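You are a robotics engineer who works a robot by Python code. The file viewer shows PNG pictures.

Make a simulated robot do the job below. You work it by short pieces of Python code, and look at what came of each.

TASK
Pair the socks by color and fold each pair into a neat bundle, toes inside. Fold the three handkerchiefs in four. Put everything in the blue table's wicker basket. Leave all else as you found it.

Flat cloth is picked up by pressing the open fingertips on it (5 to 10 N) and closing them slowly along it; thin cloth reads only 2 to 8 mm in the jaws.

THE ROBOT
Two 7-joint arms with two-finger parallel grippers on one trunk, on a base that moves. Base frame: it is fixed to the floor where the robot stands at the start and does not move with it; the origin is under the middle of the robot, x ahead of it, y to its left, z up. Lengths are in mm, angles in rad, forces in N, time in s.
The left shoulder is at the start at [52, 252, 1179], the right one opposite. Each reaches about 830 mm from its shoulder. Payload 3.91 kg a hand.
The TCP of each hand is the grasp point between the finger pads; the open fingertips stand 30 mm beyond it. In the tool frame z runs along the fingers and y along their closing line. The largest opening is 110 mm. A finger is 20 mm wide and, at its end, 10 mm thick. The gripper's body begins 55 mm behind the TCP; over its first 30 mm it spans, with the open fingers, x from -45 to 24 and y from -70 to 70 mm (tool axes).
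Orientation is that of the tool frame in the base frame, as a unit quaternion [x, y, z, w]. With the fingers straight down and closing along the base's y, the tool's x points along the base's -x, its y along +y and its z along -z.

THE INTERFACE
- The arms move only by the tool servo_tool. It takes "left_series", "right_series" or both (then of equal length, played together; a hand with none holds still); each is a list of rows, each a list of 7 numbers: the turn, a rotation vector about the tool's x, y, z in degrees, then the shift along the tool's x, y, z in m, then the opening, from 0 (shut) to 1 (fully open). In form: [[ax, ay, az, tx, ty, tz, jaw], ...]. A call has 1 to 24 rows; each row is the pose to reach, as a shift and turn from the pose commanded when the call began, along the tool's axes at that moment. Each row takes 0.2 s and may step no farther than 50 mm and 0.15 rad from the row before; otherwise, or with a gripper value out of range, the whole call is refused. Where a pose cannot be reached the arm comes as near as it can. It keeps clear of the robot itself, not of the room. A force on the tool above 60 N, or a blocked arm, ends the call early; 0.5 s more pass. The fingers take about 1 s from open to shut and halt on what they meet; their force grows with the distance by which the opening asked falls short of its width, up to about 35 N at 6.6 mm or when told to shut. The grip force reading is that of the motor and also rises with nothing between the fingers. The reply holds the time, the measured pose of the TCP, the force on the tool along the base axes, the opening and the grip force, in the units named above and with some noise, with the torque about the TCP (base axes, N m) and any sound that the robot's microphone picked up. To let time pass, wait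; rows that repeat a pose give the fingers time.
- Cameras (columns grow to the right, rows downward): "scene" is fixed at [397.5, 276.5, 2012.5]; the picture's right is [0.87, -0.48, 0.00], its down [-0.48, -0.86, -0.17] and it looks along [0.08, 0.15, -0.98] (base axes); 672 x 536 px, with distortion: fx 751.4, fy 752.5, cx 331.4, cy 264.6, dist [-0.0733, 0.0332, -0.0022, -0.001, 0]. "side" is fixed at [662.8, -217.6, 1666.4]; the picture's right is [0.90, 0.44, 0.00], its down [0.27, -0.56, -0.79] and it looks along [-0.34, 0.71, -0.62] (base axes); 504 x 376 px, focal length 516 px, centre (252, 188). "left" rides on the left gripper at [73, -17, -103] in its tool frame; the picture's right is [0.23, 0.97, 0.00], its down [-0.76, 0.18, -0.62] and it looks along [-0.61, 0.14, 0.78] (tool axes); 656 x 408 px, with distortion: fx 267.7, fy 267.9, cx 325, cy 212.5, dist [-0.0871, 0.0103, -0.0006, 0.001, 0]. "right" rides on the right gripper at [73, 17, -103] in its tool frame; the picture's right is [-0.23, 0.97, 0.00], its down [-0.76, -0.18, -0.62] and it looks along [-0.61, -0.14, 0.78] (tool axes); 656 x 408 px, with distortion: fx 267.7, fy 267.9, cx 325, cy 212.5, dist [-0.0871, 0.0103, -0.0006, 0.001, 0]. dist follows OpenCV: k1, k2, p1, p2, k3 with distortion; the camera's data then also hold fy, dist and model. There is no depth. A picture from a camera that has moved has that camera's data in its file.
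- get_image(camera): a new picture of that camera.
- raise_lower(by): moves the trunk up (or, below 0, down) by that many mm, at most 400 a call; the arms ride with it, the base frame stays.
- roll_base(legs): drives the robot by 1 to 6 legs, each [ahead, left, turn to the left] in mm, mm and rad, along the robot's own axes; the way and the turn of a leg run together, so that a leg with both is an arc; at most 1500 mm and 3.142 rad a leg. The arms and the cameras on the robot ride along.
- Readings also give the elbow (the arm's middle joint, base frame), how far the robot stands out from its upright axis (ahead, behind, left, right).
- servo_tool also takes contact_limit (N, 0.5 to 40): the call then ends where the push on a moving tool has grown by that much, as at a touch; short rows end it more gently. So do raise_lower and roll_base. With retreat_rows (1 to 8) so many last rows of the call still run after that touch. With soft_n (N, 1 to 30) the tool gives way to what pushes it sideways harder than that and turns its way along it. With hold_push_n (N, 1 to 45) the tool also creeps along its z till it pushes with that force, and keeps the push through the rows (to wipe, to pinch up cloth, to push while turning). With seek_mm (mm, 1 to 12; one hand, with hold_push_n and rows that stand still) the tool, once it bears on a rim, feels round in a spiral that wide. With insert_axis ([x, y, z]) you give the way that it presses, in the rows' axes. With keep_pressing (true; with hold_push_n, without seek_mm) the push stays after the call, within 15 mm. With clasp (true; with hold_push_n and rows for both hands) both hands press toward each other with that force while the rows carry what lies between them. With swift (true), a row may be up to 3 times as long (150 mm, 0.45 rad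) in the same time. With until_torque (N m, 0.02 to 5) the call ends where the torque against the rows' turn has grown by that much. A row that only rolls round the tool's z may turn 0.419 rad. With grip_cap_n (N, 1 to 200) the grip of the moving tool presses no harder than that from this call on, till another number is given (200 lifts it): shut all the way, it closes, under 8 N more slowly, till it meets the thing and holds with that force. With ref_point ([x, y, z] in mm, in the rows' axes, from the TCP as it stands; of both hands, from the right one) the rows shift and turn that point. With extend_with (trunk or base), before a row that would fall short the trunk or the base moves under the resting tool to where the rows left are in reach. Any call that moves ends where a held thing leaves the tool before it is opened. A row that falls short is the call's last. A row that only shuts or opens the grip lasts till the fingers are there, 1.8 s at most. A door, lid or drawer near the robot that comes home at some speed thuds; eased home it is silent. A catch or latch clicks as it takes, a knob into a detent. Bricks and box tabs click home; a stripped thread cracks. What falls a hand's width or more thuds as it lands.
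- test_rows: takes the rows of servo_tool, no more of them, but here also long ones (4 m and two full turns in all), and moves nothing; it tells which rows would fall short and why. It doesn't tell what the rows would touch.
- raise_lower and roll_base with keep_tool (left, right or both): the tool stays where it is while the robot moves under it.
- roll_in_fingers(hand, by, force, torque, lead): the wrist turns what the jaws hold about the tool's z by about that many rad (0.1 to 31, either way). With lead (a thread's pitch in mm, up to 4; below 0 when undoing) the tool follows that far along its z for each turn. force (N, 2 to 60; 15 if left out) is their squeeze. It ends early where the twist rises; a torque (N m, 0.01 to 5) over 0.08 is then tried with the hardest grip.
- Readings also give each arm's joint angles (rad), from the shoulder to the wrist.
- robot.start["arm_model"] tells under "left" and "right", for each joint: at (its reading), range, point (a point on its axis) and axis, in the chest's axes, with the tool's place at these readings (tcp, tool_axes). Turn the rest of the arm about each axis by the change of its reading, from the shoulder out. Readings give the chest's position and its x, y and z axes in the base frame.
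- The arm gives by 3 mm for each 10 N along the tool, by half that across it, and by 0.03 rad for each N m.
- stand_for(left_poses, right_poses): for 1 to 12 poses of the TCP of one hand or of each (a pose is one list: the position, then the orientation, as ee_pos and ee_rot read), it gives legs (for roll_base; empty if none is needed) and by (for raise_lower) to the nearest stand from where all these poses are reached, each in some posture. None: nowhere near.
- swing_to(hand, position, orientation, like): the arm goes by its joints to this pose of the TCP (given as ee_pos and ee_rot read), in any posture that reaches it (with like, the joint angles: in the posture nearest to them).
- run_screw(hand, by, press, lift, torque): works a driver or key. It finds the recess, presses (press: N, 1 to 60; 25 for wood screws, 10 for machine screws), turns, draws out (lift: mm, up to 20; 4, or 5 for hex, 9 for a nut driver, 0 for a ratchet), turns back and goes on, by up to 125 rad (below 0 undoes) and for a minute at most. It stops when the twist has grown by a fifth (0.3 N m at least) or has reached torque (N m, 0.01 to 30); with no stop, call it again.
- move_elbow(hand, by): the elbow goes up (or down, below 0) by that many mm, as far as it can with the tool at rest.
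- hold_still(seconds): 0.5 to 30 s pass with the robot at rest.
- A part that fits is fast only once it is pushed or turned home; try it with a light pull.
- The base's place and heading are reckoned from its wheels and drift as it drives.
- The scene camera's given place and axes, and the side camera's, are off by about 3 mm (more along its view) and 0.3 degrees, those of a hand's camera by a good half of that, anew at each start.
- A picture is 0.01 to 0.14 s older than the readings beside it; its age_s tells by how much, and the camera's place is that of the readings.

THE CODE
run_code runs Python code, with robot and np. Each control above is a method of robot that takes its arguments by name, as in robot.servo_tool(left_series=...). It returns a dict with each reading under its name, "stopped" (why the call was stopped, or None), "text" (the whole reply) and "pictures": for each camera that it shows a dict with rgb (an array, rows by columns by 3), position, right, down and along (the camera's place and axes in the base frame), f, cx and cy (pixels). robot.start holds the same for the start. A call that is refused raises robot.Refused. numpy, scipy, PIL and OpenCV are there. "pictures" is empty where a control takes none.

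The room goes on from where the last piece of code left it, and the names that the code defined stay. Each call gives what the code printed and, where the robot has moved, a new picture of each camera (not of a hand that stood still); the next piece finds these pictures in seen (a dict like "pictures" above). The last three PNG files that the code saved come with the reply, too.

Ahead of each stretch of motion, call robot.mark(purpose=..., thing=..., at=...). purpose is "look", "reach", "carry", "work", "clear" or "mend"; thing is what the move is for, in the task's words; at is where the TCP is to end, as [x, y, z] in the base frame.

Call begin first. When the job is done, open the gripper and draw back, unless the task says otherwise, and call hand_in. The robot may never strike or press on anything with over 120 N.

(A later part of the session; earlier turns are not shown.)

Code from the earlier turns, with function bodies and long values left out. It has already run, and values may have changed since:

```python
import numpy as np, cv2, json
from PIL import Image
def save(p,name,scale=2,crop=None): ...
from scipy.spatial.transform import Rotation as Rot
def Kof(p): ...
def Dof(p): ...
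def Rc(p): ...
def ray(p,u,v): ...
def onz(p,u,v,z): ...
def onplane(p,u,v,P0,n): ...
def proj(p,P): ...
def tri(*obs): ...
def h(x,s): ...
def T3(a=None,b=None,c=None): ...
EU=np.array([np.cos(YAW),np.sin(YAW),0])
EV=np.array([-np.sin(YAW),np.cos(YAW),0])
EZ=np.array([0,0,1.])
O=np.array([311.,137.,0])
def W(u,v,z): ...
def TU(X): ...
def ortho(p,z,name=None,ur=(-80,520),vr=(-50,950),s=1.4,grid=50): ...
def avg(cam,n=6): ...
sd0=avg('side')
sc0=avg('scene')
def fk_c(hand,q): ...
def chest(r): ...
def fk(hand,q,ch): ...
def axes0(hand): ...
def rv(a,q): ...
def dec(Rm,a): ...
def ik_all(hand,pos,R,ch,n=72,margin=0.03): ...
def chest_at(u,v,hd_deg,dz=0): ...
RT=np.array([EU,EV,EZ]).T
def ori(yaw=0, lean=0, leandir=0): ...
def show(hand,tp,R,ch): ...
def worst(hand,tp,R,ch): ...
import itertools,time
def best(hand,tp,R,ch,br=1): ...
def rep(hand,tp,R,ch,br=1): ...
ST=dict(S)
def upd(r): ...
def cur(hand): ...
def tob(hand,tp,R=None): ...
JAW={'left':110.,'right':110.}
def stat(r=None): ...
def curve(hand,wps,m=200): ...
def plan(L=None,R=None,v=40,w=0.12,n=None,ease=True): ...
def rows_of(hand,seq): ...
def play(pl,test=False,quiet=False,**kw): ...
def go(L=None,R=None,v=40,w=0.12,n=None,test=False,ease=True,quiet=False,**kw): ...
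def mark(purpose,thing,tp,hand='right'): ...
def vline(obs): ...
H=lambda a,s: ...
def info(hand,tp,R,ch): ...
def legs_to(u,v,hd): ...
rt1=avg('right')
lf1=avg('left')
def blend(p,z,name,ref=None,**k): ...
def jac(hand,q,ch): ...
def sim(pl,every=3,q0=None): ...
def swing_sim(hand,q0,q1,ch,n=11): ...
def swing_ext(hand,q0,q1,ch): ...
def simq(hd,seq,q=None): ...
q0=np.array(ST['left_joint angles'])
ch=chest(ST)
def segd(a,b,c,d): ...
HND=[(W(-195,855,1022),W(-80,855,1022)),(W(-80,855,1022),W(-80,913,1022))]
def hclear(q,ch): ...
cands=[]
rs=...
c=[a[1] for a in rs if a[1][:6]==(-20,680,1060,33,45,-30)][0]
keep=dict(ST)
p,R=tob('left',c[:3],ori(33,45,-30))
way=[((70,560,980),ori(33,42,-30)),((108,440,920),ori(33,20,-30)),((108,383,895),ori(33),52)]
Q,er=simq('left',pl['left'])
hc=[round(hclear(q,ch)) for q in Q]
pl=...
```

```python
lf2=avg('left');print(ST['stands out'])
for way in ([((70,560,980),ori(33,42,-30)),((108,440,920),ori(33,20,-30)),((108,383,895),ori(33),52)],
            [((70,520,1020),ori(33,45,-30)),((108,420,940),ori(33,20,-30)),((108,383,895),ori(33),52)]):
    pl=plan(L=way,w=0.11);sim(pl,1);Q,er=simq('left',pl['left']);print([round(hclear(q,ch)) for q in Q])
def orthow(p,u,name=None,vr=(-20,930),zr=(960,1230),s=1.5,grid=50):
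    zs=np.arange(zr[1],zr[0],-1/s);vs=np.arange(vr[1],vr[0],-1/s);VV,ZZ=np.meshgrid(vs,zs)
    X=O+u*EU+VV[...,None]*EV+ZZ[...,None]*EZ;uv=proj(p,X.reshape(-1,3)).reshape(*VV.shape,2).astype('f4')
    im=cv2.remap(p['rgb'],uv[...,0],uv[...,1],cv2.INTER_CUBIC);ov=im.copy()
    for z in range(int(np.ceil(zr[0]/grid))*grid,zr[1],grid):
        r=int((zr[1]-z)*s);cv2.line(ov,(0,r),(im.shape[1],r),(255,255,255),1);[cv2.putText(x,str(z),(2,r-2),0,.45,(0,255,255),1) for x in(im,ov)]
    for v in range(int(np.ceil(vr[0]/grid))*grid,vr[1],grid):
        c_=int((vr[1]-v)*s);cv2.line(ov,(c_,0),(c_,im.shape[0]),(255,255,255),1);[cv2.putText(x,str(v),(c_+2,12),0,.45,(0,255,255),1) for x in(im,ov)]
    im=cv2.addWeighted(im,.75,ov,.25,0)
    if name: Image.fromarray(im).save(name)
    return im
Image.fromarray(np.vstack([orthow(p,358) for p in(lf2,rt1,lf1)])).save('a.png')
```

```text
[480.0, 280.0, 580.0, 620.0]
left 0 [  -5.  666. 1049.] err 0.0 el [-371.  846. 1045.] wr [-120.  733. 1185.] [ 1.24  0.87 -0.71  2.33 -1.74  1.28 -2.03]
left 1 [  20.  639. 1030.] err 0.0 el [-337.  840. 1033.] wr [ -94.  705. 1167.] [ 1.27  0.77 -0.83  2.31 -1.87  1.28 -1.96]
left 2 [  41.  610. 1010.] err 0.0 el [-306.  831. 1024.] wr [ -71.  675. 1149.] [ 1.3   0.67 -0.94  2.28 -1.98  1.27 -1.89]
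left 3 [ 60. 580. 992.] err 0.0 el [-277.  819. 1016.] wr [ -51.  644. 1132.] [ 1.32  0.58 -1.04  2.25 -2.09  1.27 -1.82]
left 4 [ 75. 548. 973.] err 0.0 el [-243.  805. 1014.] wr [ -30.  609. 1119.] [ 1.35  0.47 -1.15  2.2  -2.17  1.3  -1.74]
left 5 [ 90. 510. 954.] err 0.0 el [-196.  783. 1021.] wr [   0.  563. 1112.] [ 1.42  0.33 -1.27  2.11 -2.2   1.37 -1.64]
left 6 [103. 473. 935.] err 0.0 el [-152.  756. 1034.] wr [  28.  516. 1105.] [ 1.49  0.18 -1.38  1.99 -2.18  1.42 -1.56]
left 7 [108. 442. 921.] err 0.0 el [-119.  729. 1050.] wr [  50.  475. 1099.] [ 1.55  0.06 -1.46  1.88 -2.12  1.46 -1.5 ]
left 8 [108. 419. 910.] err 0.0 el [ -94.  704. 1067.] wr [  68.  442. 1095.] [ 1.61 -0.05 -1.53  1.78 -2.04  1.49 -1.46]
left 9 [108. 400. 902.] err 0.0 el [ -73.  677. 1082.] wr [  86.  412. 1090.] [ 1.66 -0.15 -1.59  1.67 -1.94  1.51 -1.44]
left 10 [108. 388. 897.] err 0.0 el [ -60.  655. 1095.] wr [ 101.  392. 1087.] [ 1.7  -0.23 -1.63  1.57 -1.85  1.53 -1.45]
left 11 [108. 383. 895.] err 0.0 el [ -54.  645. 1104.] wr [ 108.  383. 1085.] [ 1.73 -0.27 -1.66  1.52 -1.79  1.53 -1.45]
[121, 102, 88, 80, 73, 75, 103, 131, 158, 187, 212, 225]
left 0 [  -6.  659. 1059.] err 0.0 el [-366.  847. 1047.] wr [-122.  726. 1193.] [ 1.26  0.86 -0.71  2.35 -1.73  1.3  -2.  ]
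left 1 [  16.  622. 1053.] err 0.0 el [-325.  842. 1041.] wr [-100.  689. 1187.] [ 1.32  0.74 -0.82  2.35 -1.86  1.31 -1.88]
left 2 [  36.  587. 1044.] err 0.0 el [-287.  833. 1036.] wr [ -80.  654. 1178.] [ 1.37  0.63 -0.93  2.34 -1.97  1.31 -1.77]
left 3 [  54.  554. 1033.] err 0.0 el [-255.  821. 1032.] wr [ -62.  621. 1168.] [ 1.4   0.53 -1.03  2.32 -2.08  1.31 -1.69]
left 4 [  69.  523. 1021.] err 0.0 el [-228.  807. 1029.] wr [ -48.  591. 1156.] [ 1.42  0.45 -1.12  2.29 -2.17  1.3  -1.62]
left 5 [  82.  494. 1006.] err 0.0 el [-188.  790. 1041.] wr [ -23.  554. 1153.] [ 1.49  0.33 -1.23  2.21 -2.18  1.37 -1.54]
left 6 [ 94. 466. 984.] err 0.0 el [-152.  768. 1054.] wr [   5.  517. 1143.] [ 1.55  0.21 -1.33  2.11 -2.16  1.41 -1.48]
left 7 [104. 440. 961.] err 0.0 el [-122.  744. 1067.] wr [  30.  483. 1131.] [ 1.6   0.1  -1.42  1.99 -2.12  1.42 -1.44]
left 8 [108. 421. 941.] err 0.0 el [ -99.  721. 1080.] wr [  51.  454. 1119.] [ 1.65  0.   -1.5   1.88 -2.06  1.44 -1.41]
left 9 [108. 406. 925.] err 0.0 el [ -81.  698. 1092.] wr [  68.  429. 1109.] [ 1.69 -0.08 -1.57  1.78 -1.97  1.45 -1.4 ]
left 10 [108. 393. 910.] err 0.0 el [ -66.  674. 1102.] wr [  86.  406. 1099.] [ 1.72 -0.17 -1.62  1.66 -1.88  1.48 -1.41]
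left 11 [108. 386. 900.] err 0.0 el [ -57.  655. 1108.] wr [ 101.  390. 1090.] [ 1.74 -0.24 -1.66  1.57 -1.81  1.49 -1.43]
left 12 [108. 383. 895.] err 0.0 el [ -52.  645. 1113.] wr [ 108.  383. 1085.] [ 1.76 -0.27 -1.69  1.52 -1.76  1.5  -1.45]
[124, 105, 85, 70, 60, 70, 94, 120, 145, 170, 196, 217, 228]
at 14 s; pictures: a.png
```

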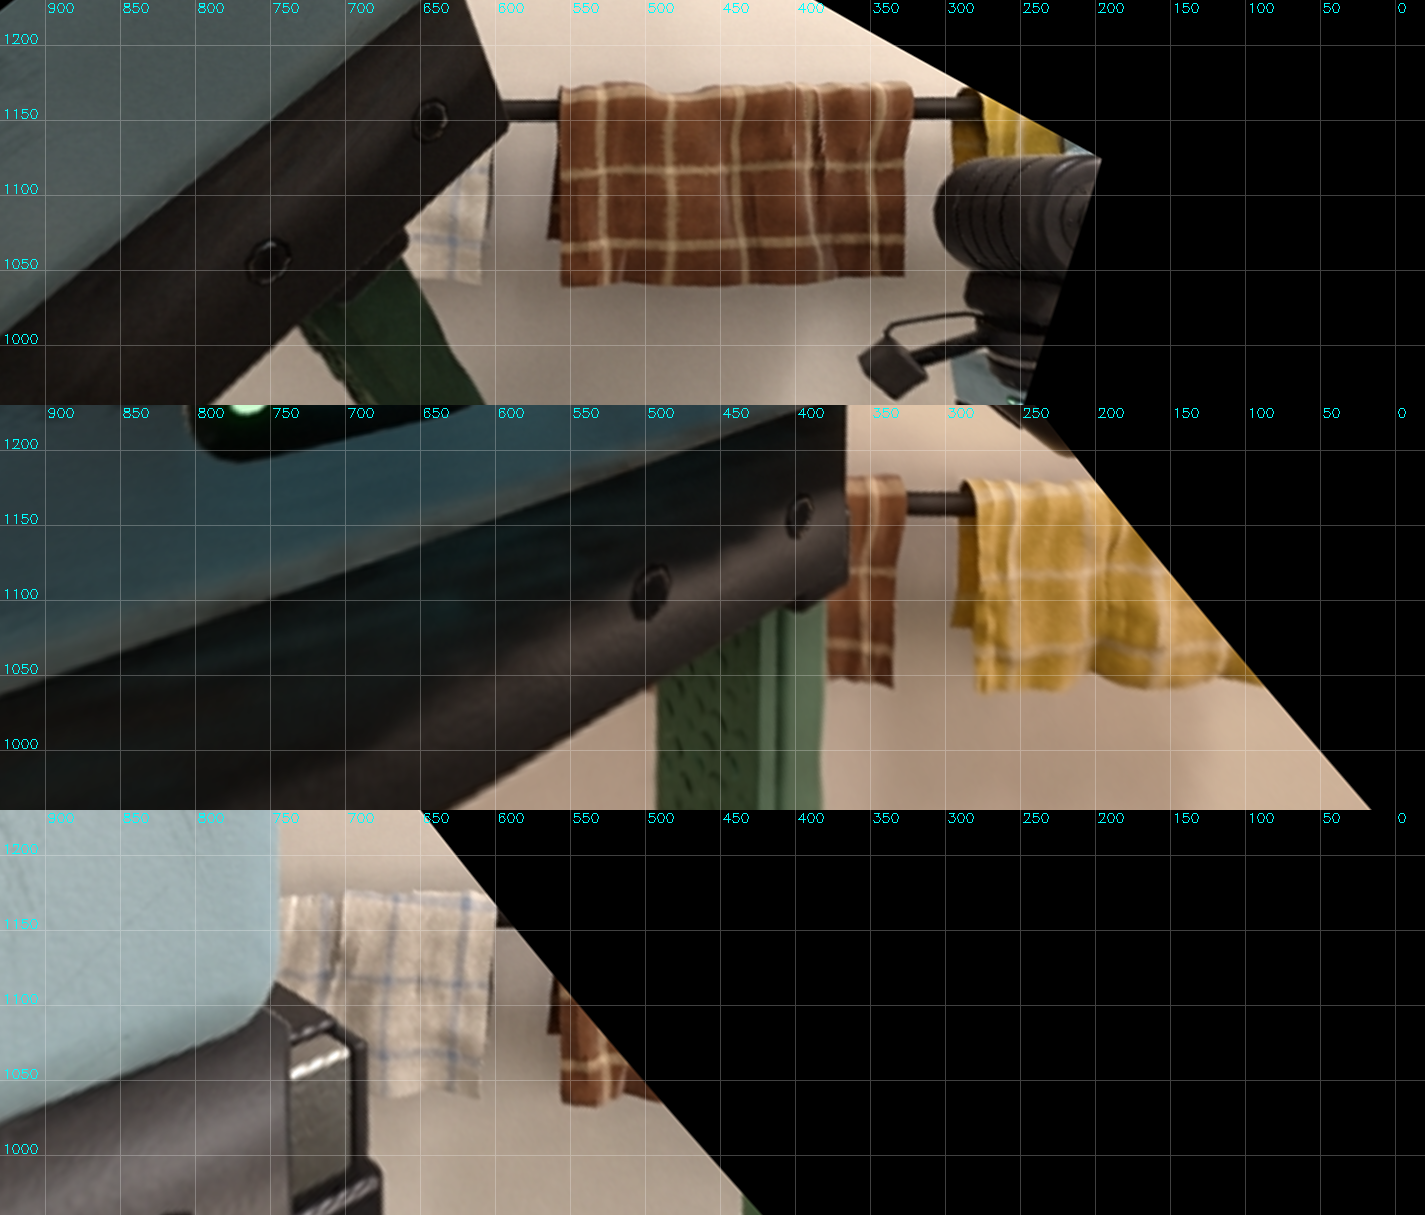

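```python
r=upd(robot.move_elbow(hand='left',by=-90));stat(r)
way=[((70,560,965),ori(33,45,-30)),((108,440,915),ori(33,22,-30)),((108,383,885),ori(33),52)]
pl=plan(L=way,w=0.11);play(pl,test=True);Q,er=simq('left',pl['left']);hc=[round(hclear(q,ch)) for q in Q];print(hc)
if min(hc)>95: r=play(pl)
```

```text
t 15.8 stopped None
  left [ -19.8  680.7 1059.9] F [0.0, 0.5, -0.2] w 52.3 g 0.0 el [-331.  790.  959.] q [ 0.98  0.57 -0.27  2.34 -1.81  1.7  -2.15]
  right [275.7 288.4 905.3] F [-0.5, -0.5, 0.1] w 53.5 g 0.1 el [ 264.   18. 1176.] q [ 2.01  1.19 -1.91  2.12 -1.7   1.45  0.06]
13 rows: every row is in reach
[105, 106, 112, 120, 129, 123, 124, 136, 150, 168, 191, 211, 222]
t 18.8 stopped None
  left [107.  381.8 886.3] F [0.1, 0.3, -0.2] w 52.3 g 0.1 el [ -75.  626. 1032.] q [ 1.46 -0.27 -1.46  1.51 -2.07  1.76 -1.55]
  right [275.6 288.7 905.1] F [-0.1, -0.3, 0.0] w 53.5 g 0.0 el [ 265.   18. 1176.] q [ 2.    1.19 -1.91  2.12 -1.7   1.45  0.06]
  # left joints allow a turn about the tool's z of: [1.571, -1.222]
at 19 s; pictures: scene, left, side
```

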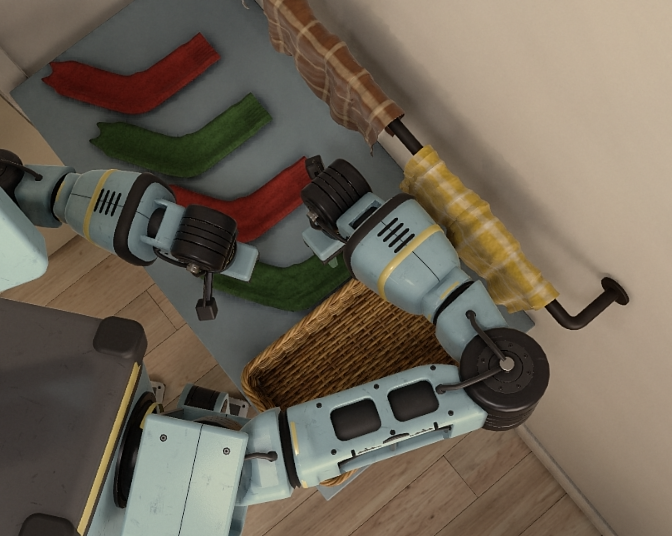

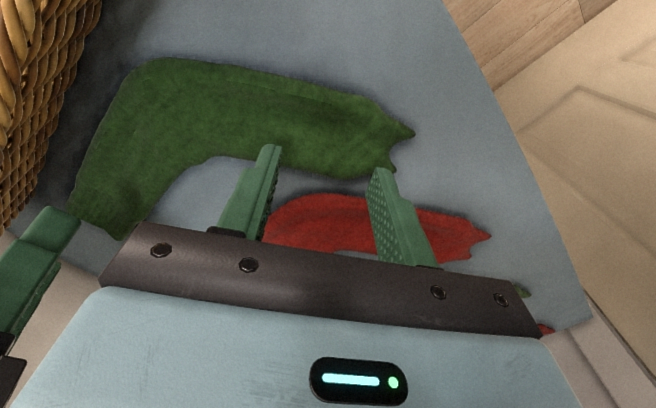

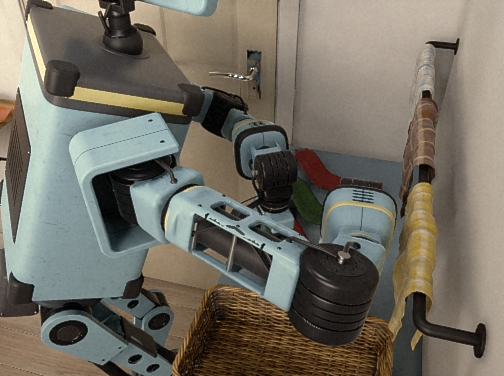

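```python
lf3=avg('left',3);rt3=avg('right',3)
k=dict(ur=(0,400),vr=(200,520),s=2.2,grid=20)
blend(lf3,800,'a.png',**k);blend(rt3,800,'b.png',**k)
a=np.array(Image.open('a.png'));b=np.array(Image.open('b.png'));Image.fromarray(np.hstack([a,b])).save('a.png')
save(lf3,'b.png',2);save(rt3,'c.png',2)
print(TU(tri((lf3,415,134),(sc0,h(384,2),h(543,2)),(sd0,h(769,3),h(747,3)))[0]),TU(tri((rt3,398,42),(sc0,h(720,2),h(443,2)),(sd0,h(1098,3),h(921,3)))[0]))
```

```text
[ 60.96633212 424.10653891 805.5       ] [329.00618074 317.96324164 806.5       ]
at 19 s; pictures: a.png, b.png, c.png
```

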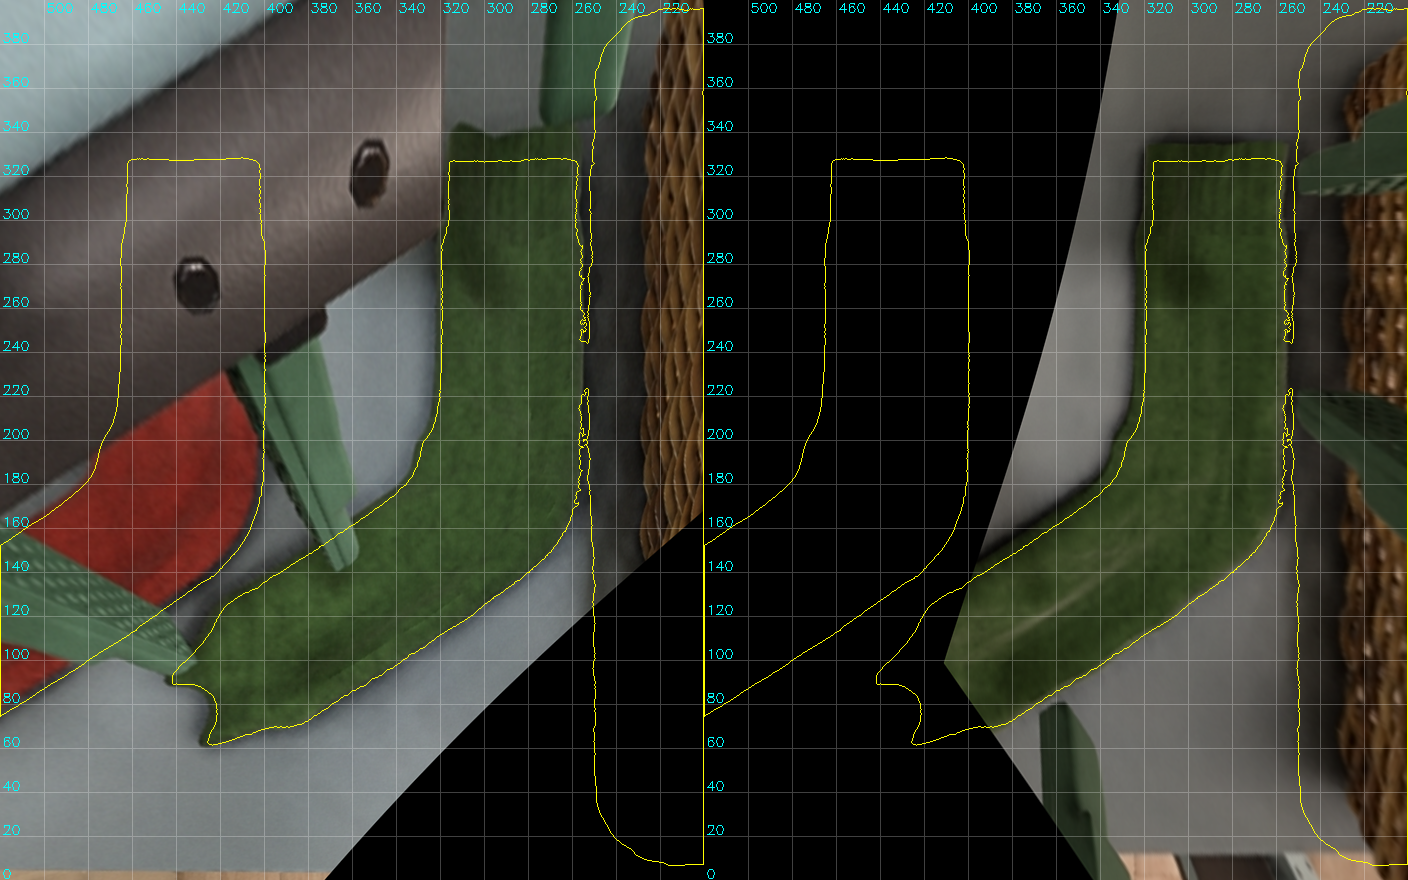

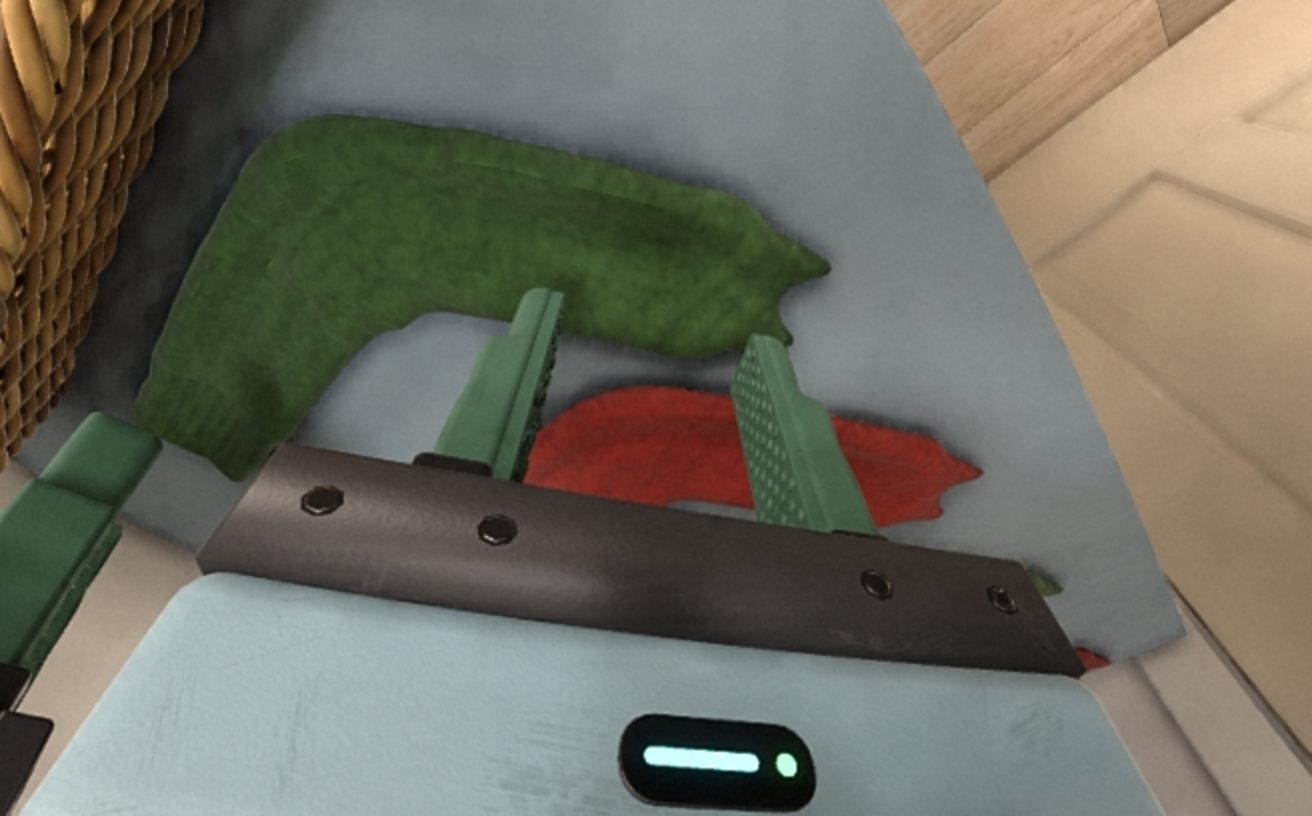

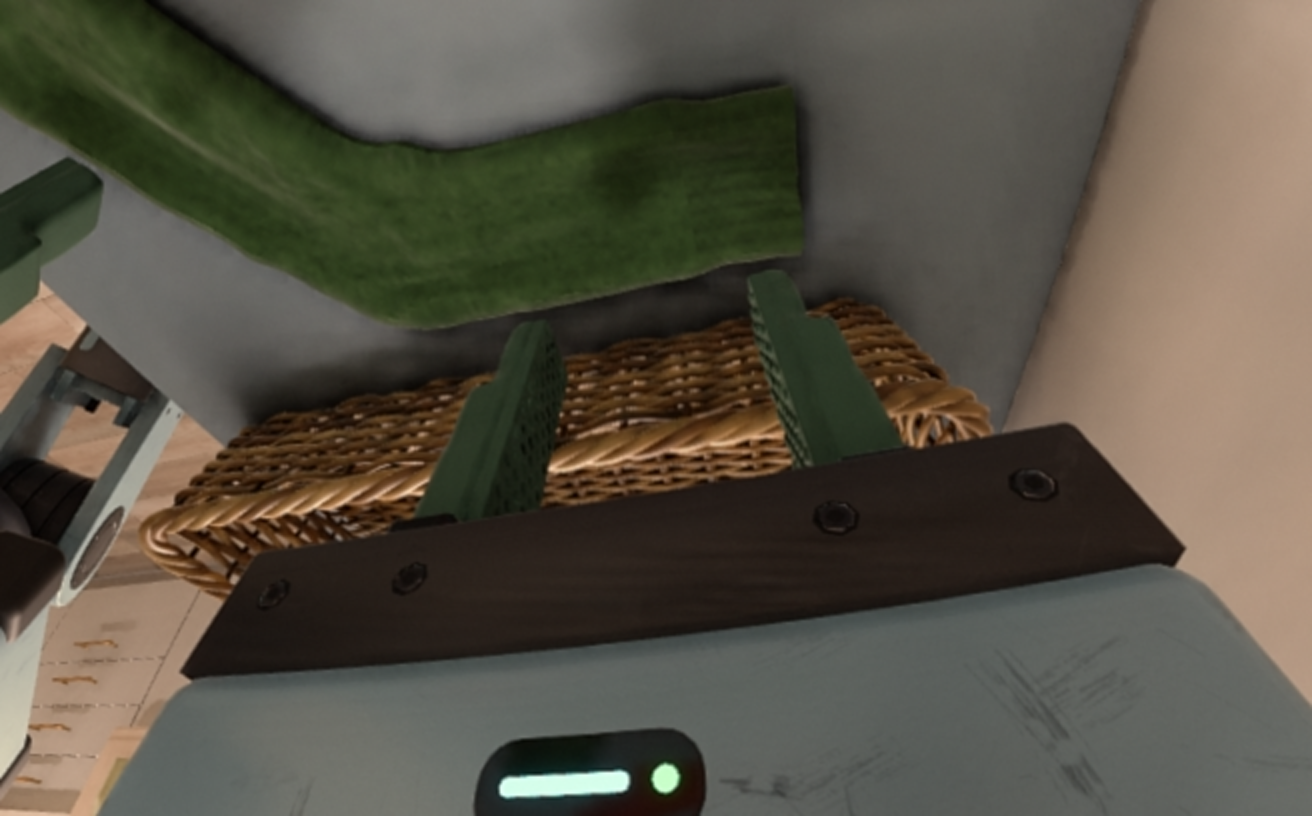

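```python
r=go(L=[((109,382,842),ori(33),52)],R=[((280,290,842),ori(-90,6,-90),52)],v=25,quiet=True)
def still(hands,n,jaw=None): return {hd+'_series':[[0,0,0,0,0,0,(JAW[hd] if jaw is None else jaw)/110]]*n for hd in hands}
r=upd(robot.servo_tool(**still(('left','right'),5),hold_push_n=7));stat(r)
```

```text
t 21.7 stopped None
  left [109.9 382.3 833. ] F [0.3, 1.5, 10.2] w 52.3 g 0.1 el [ -79.  626. 1024.] q [ 1.44 -0.26 -1.59  1.43 -2.08  1.61 -1.57]
  right [280.1 289.8 834. ] F [-1.0, -1.2, 10.5] w 50.6 g 1.0 el [ 268.   29. 1151.] q [ 1.85  1.15 -1.95  2.02 -1.84  1.27  0.06]
  # left joints allow a turn about the tool's z of: [1.396, -1.745]
  # right joints allow a turn about the tool's z of: [2.967, -2.967]
at 22 s; pictures: scene, right, left, side
```

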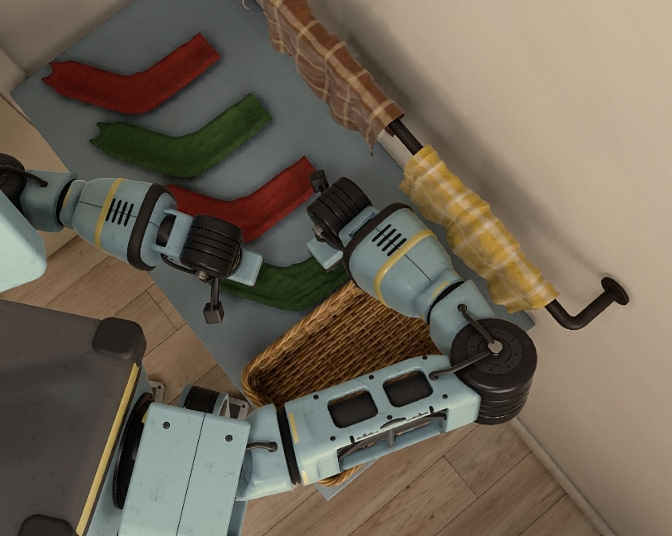

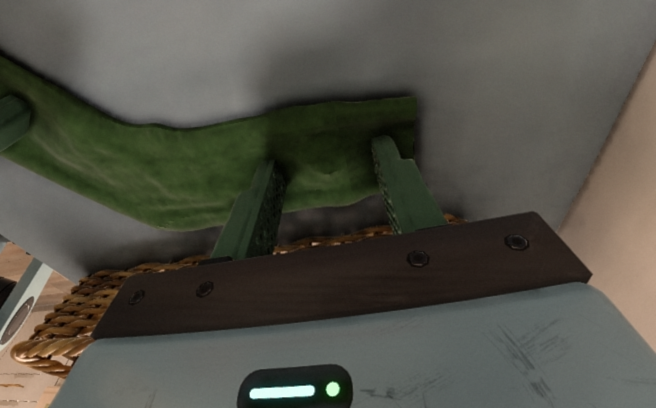

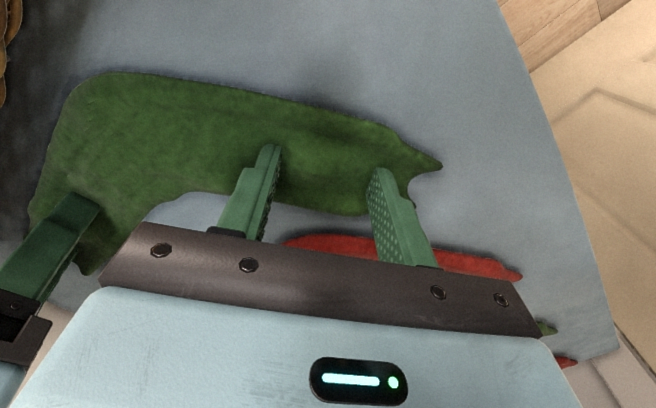

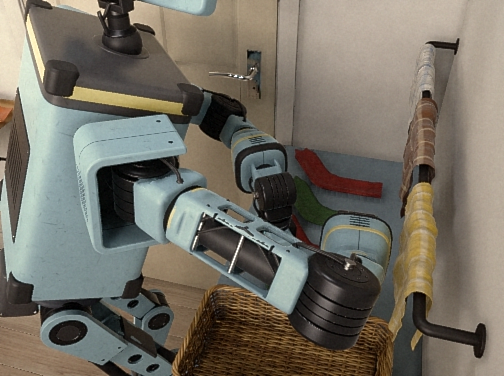

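```python
def slide_rows(hand,d,j1,n,extra=0):
    p0,Ra=cur(hand);j0=JAW[hand];rows=[]
    for i in range(1,n+1+extra):
        s=min(i/n,1);rows.append([0,0,0,*(Ra.T@(RT@np.array([d[0],d[1],d[2] if len(d)>2 else 0.])*s)/1000).tolist(),(j0+(j1-j0)*s)/110])
    JAW[hand]=j1;return rows
def pinch(L=None,R=None,n=9,f=7,j1=0,extra=2,**kw):
    a={hd+'_series':slide_rows(hd,d,j1,n,extra) for hd,d in(('left',L),('right',R)) if d is not None}
    if f: kw['hold_push_n']=f
    r=upd(robot.servo_tool(**a,**kw));stat(r);return r
FD=np.array([-0.545,0.839])
mark('reach','green sock',(258,290,834))
r=pinch(L=-FD*20,R=(-20,0))
```

```text
t 24.1 stopped None
  left [120.4 365.5 833.1] F [-0.7, 1.6, 6.7] w 4.8 g 4.1 el [ -72.  606. 1028.] q [ 1.44 -0.32 -1.6   1.35 -2.08  1.6  -1.58]
  right [260.6 290.1 834. ] F [1.1, 0.5, 7.4] w 5.3 g 5.6 el [ 267.   28. 1149.] q [ 1.84  1.15 -1.95  2.09 -1.87  1.28  0.13]
  # left joints allow a turn about the tool's z of: [1.047, -0.524]
  # right joints allow a turn about the tool's z of: [2.793, -3.142]
at 24 s; pictures: scene, right, left, side
```

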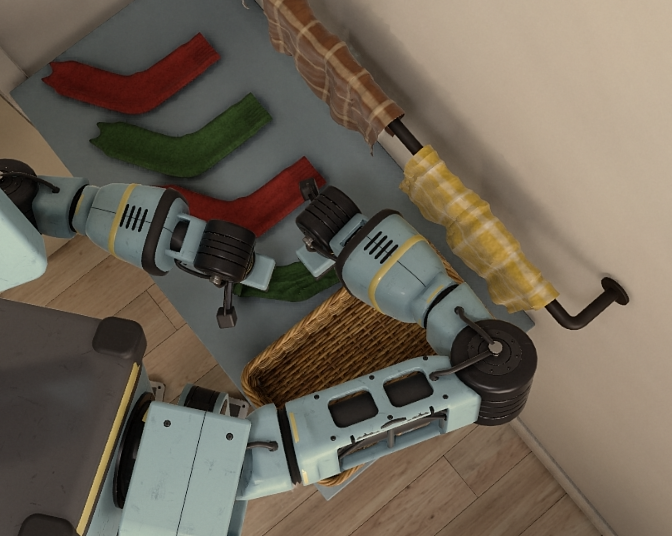

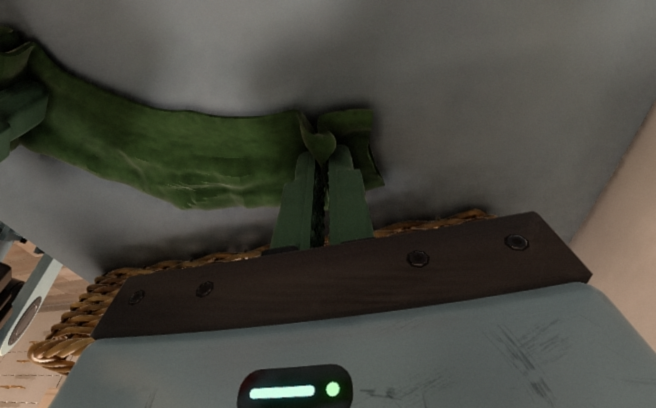

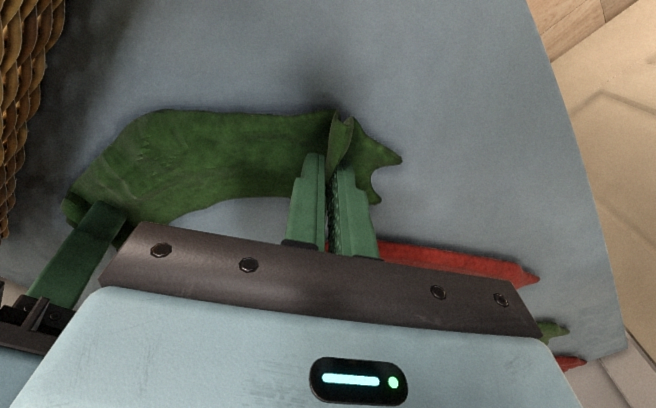

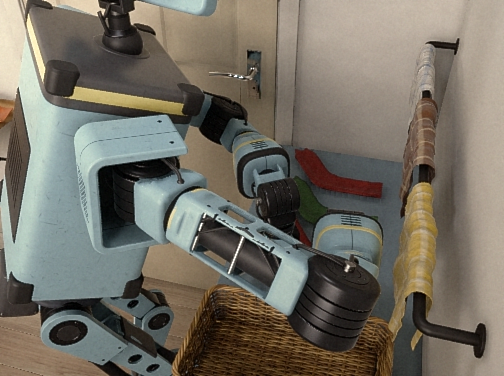

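```python
pL=cur('left')[0];pR=cur('right')[0];GL=pL.copy();GR=pR.copy()
offs=[(0,12,40),(-5,70,80),(-12,190,82),(-16,258,60)]
pl=plan(L=[(pL+o,ori(33)) for o in offs],R=[(pR+o,ori(-90,l,-90)) for o,l in zip(offs,(6,4,1,0))],v=32)
play(pl,test=True);sim(pl,3);Q,er=simq('left',pl['left']);hc=[round(hclear(q,ch)) for q in Q];print(hc)
if min(hc)>85:
    mark('carry','green sock',pR+(0,291,4));r=play(pl)
```

```text
11 rows: every row is in reach
left 0 [120. 369. 851.] err 0.0 el [ -65.  616. 1048.] wr [ 120.  369. 1041.] [ 1.52 -0.32 -1.61  1.39 -2.    1.59 -1.55]
left 3 [116. 434. 913.] err 0.0 el [ -68.  682. 1112.] wr [ 115.  434. 1103.] [ 1.76 -0.15 -1.61  1.57 -1.77  1.56 -1.54]
left 6 [110. 527. 915.] err 0.0 el [-104.  747. 1139.] wr [ 110.  527. 1105.] [ 1.85  0.07 -1.67  1.65 -1.69  1.47 -1.67]
left 9 [105. 612. 899.] err 0.0 el [-142.  789. 1143.] wr [ 105.  612. 1089.] [ 1.86  0.24 -1.73  1.63 -1.68  1.4  -1.85]
left 10 [104. 623. 893.] err 0.0 el [-147.  793. 1142.] wr [ 104.  624. 1083.] [ 1.86  0.26 -1.74  1.62 -1.68  1.39 -1.87]
right 0 [261. 293. 852.] err 0.0 el [ 265.   24. 1151.] wr [ 260.  313. 1041.] [ 1.84  1.16 -1.89  2.11 -1.84  1.34  0.12]
right 3 [256. 359. 914.] err 0.0 el [ 281.   70. 1160.] wr [ 256.  372. 1103.] [ 1.88  1.03 -1.72  2.07 -1.7   1.47  0.18]
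right 6 [250. 452. 916.] err 0.0 el [ 291.  155. 1154.] wr [ 250.  457. 1106.] [ 1.87  0.77 -1.68  1.87 -1.67  1.45  0.23]
right 9 [245. 536. 899.] err 0.0 el [ 280.  235. 1143.] wr [ 245.  537. 1089.] [ 1.85  0.53 -1.68  1.6  -1.67  1.41  0.21]
right 10 [245. 548. 894.] err 0.0 el [ 276.  246. 1140.] wr [ 245.  548. 1084.] [ 1.84  0.49 -1.69  1.56 -1.67  1.4   0.2 ]
[242, 230, 212, 193, 178, 165, 155, 148, 140, 134, 131]
t 26.8 stopped None
  left [104.8 623.4 890.5] F [-0.1, 0.0, -0.6] w 4.8 g 4.1 el [-159.  785. 1078.] q [ 1.64  0.26 -1.46  1.62 -1.88  1.61 -1.92]
  right [245.4 547.6 890.2] F [-0.4, -0.6, 0.1] w 5.0 g 4.8 el [ 277.  249. 1152.] q [ 1.89  0.48 -1.77  1.55 -1.62  1.34  0.2 ]
  # left joints allow a turn about the tool's z of: [1.047, -5.061]
  # right joints allow a turn about the tool's z of: [2.793, -3.142]
at 27 s; pictures: scene, right, left, side
```

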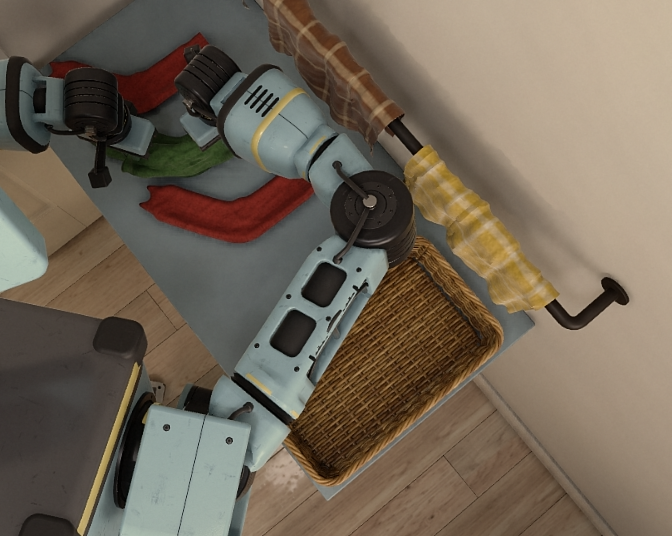

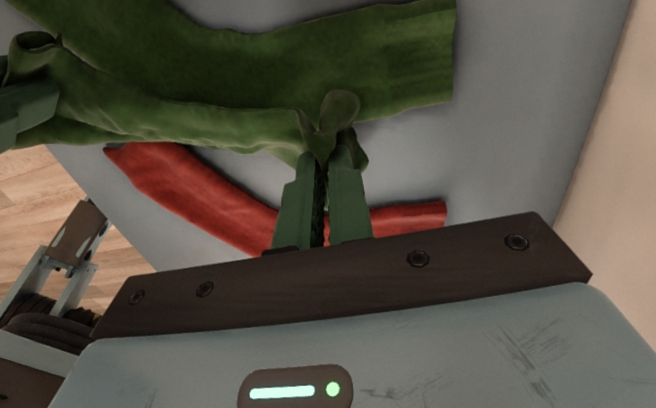

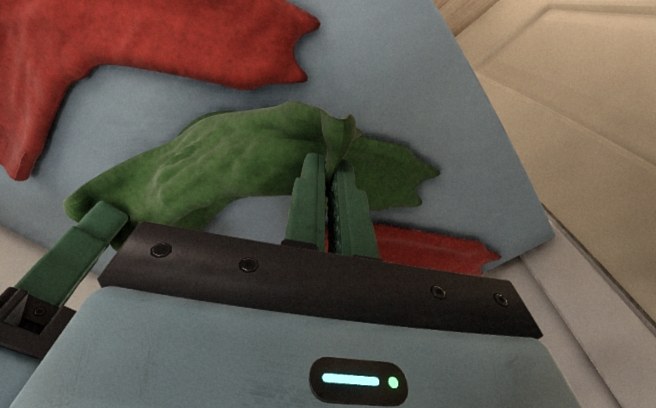

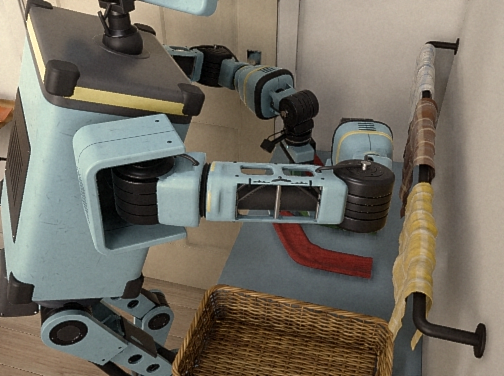

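```python
save(seen['right'],'a.png',3,(0,0,480,260));save(seen['left'],'b.png',3,(40,40,500,280));save(seen['scene'],'c.png',4,(40,40,320,250))
```

```text
at 27 s; pictures: a.png, b.png, c.png
```

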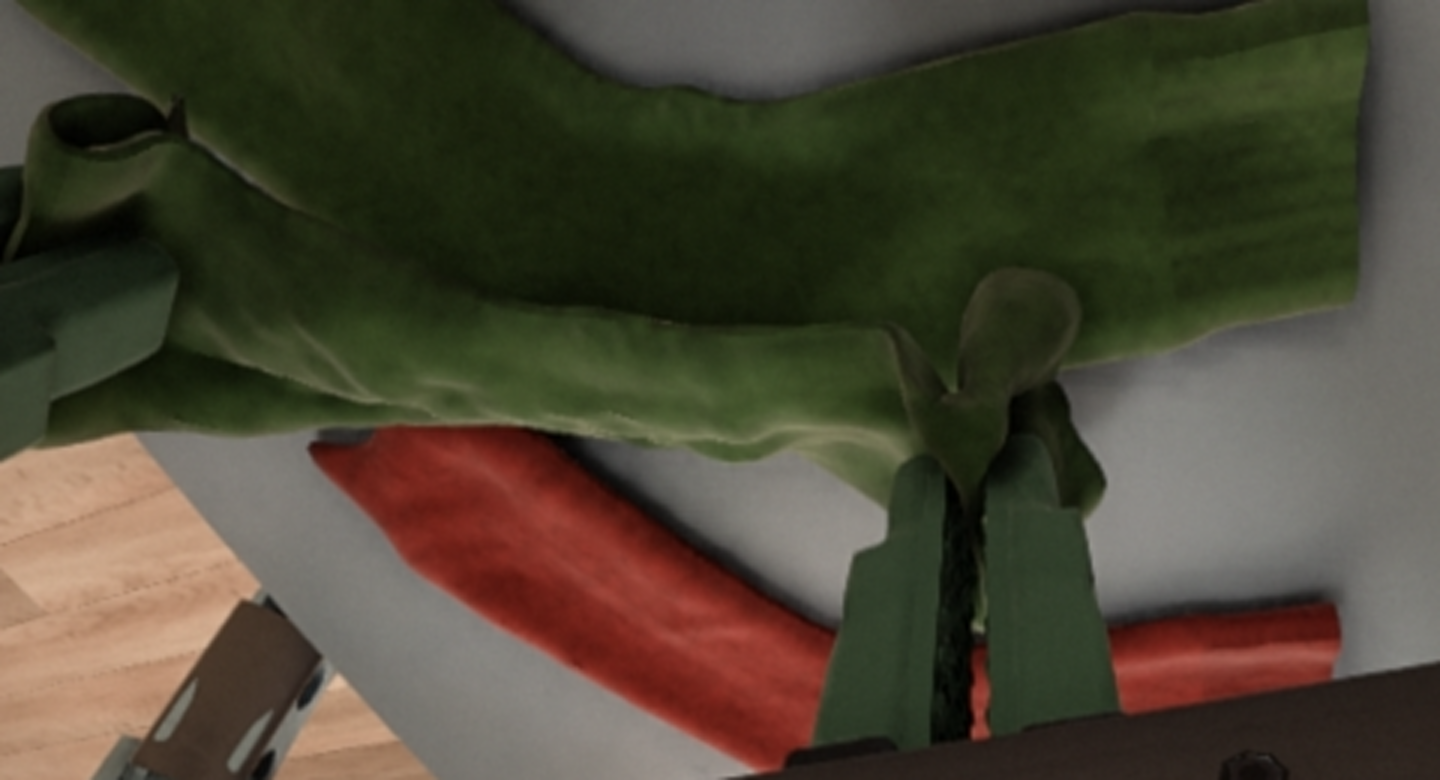

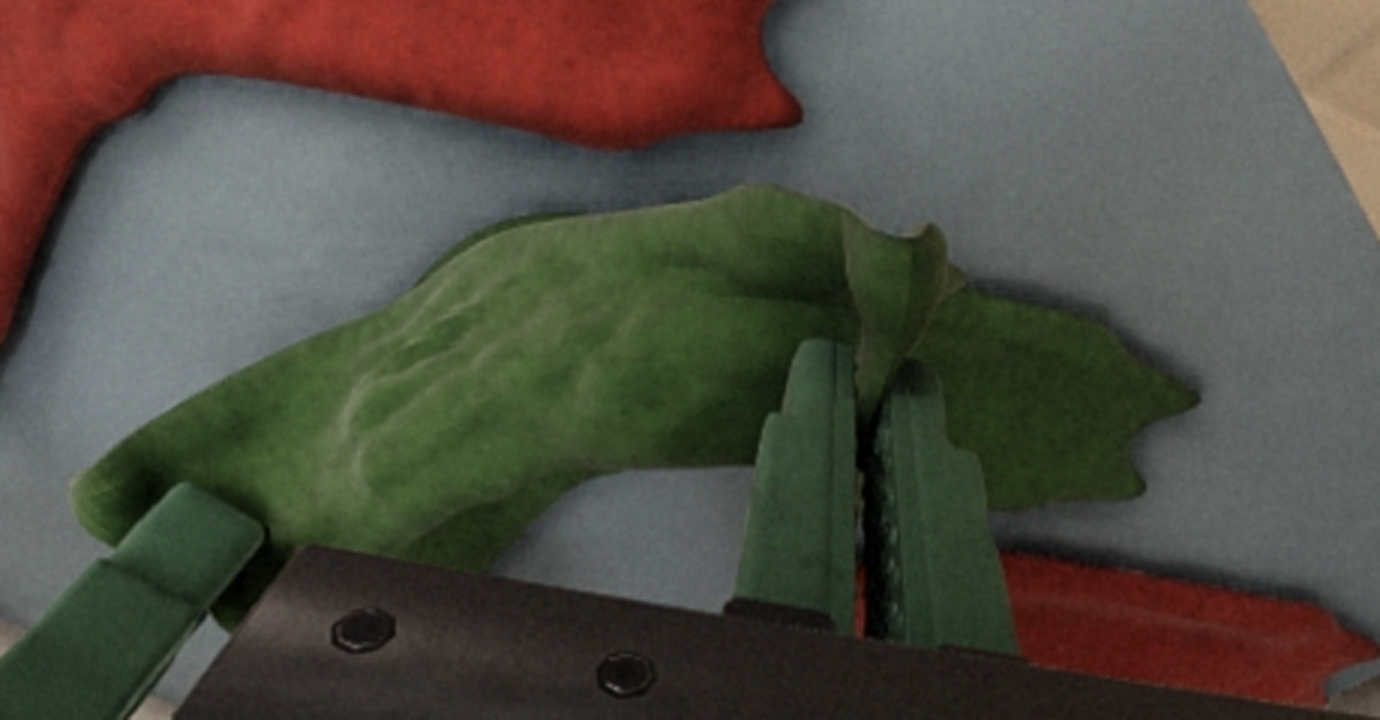

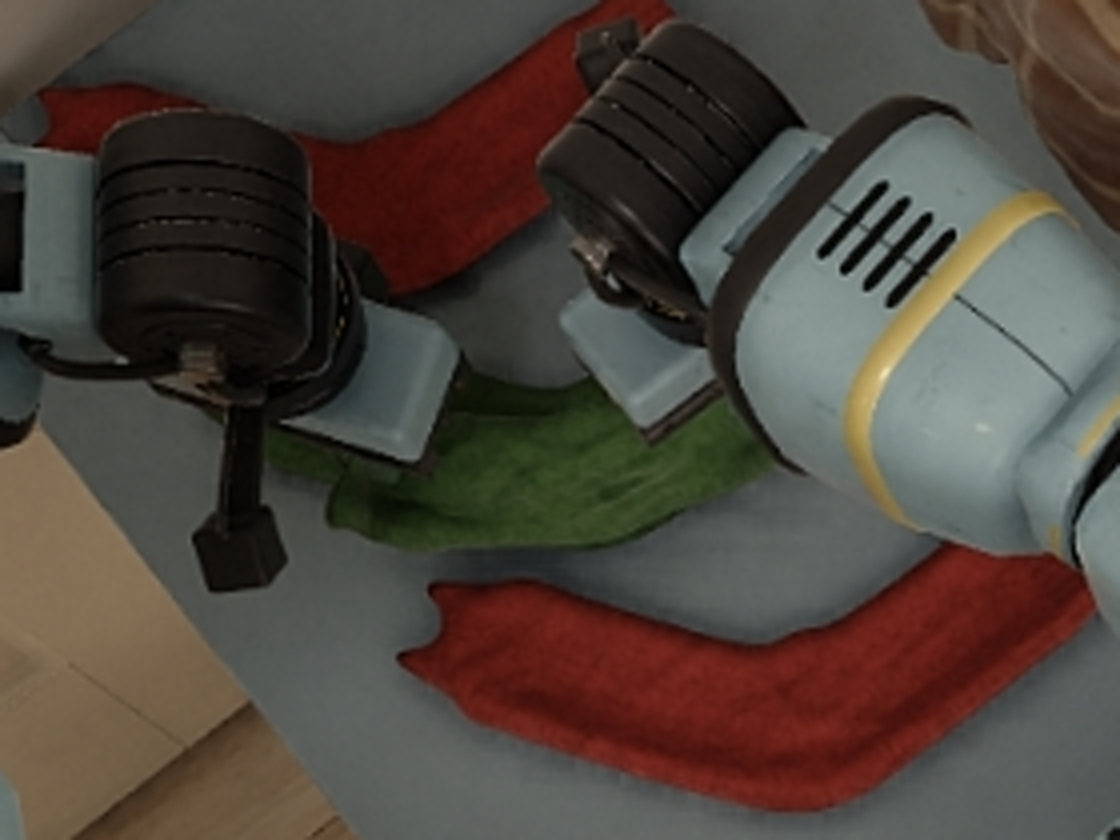

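```python
UD=np.array([1.,0]);tL=GL+(0,291,0);tR=GR+(0,290,0)
def P3(xy,z): return np.array([xy[0],xy[1],z],float)
r=go(L=[(P3(tL[:2]+(-5,-10),866),),(P3(tL[:2]-FD*7,840),)],R=[(P3(tR[:2]+(-3,-10),866),),(P3(tR[:2]-UD*7,840),)],v=14)
mark('clear','green sock',(280,580,880))
r=pinch(L=FD*30,R=UD*30,n=7,f=2.5,j1=56,extra=1)
```

```text
t 28.6 stopped None
  left [124.2 650.3 840.6] F [-0.1, 0.3, 0.4] w 4.8 g 3.5 el [-156.  775. 1061.] q [ 1.58  0.24 -1.5   1.44 -1.92  1.5  -2.06]
  right [252.9 579.9 841.3] F [-1.0, -0.6, 2.6] w 5.0 g 4.6 el [ 259.  285. 1122.] q [ 1.8   0.36 -1.78  1.33 -1.65  1.28  0.11]
  # left joints allow a turn about the tool's z of: [0.873, -5.585]
  # right joints allow a turn about the tool's z of: [2.793, -2.967]
t 31.0 stopped None
  left [108.3 675.6 835.9] F [1.5, -0.7, 1.7] w 55.9 g 0.0 el [-176.  791. 1061.] q [ 1.58  0.31 -1.5   1.48 -1.92  1.49 -2.09]
  right [282.5 579.7 836.4] F [-1.6, -0.3, 1.8] w 56.2 g 0.6 el [ 258.  287. 1118.] q [ 1.78  0.35 -1.77  1.22 -1.62  1.28  0.  ]
  # left joints allow a turn about the tool's z of: [0.873, -5.585]
  # right joints allow a turn about the tool's z of: [2.967, -2.967]
at 31 s; pictures: scene, right, left, side
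```

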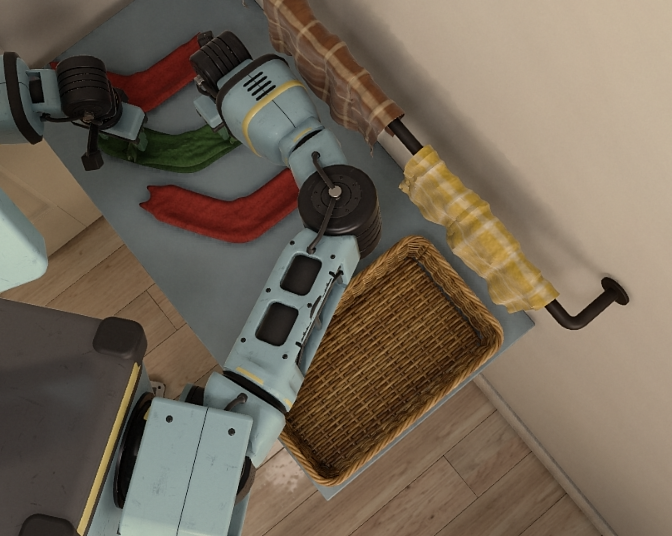

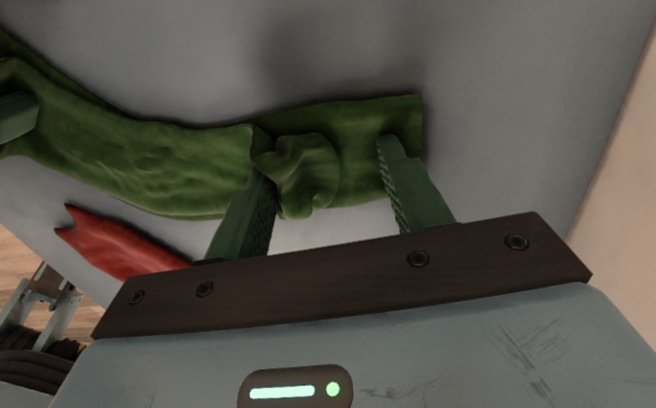

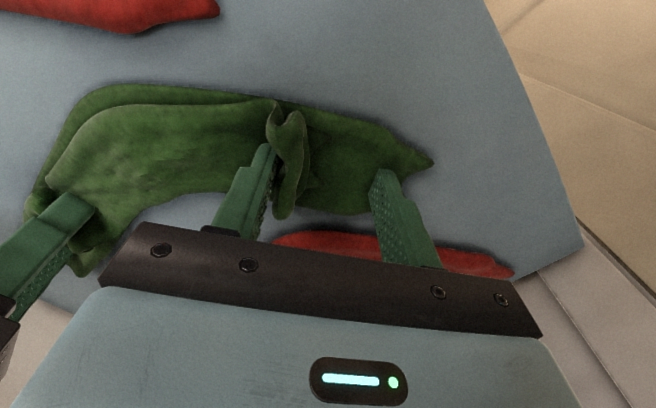

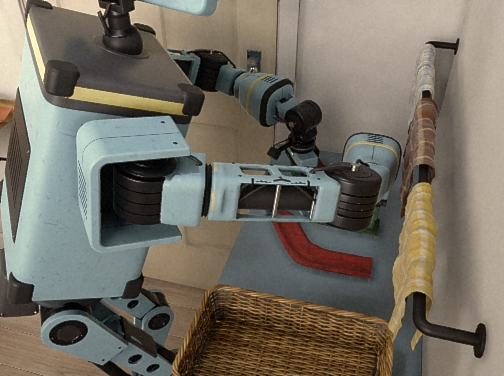

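```python
rt4=avg('right',4);lf4=avg('left',4)
def bright(p,g=.65): return (255*(p['rgb']/255.)**g).astype('u1')
save(bright(rt4),'a.png',5,(190,70,470,260));save(bright(lf4),'b.png',5,(190,60,470,250))
```

```text
at 31 s; pictures: a.png, b.png
```

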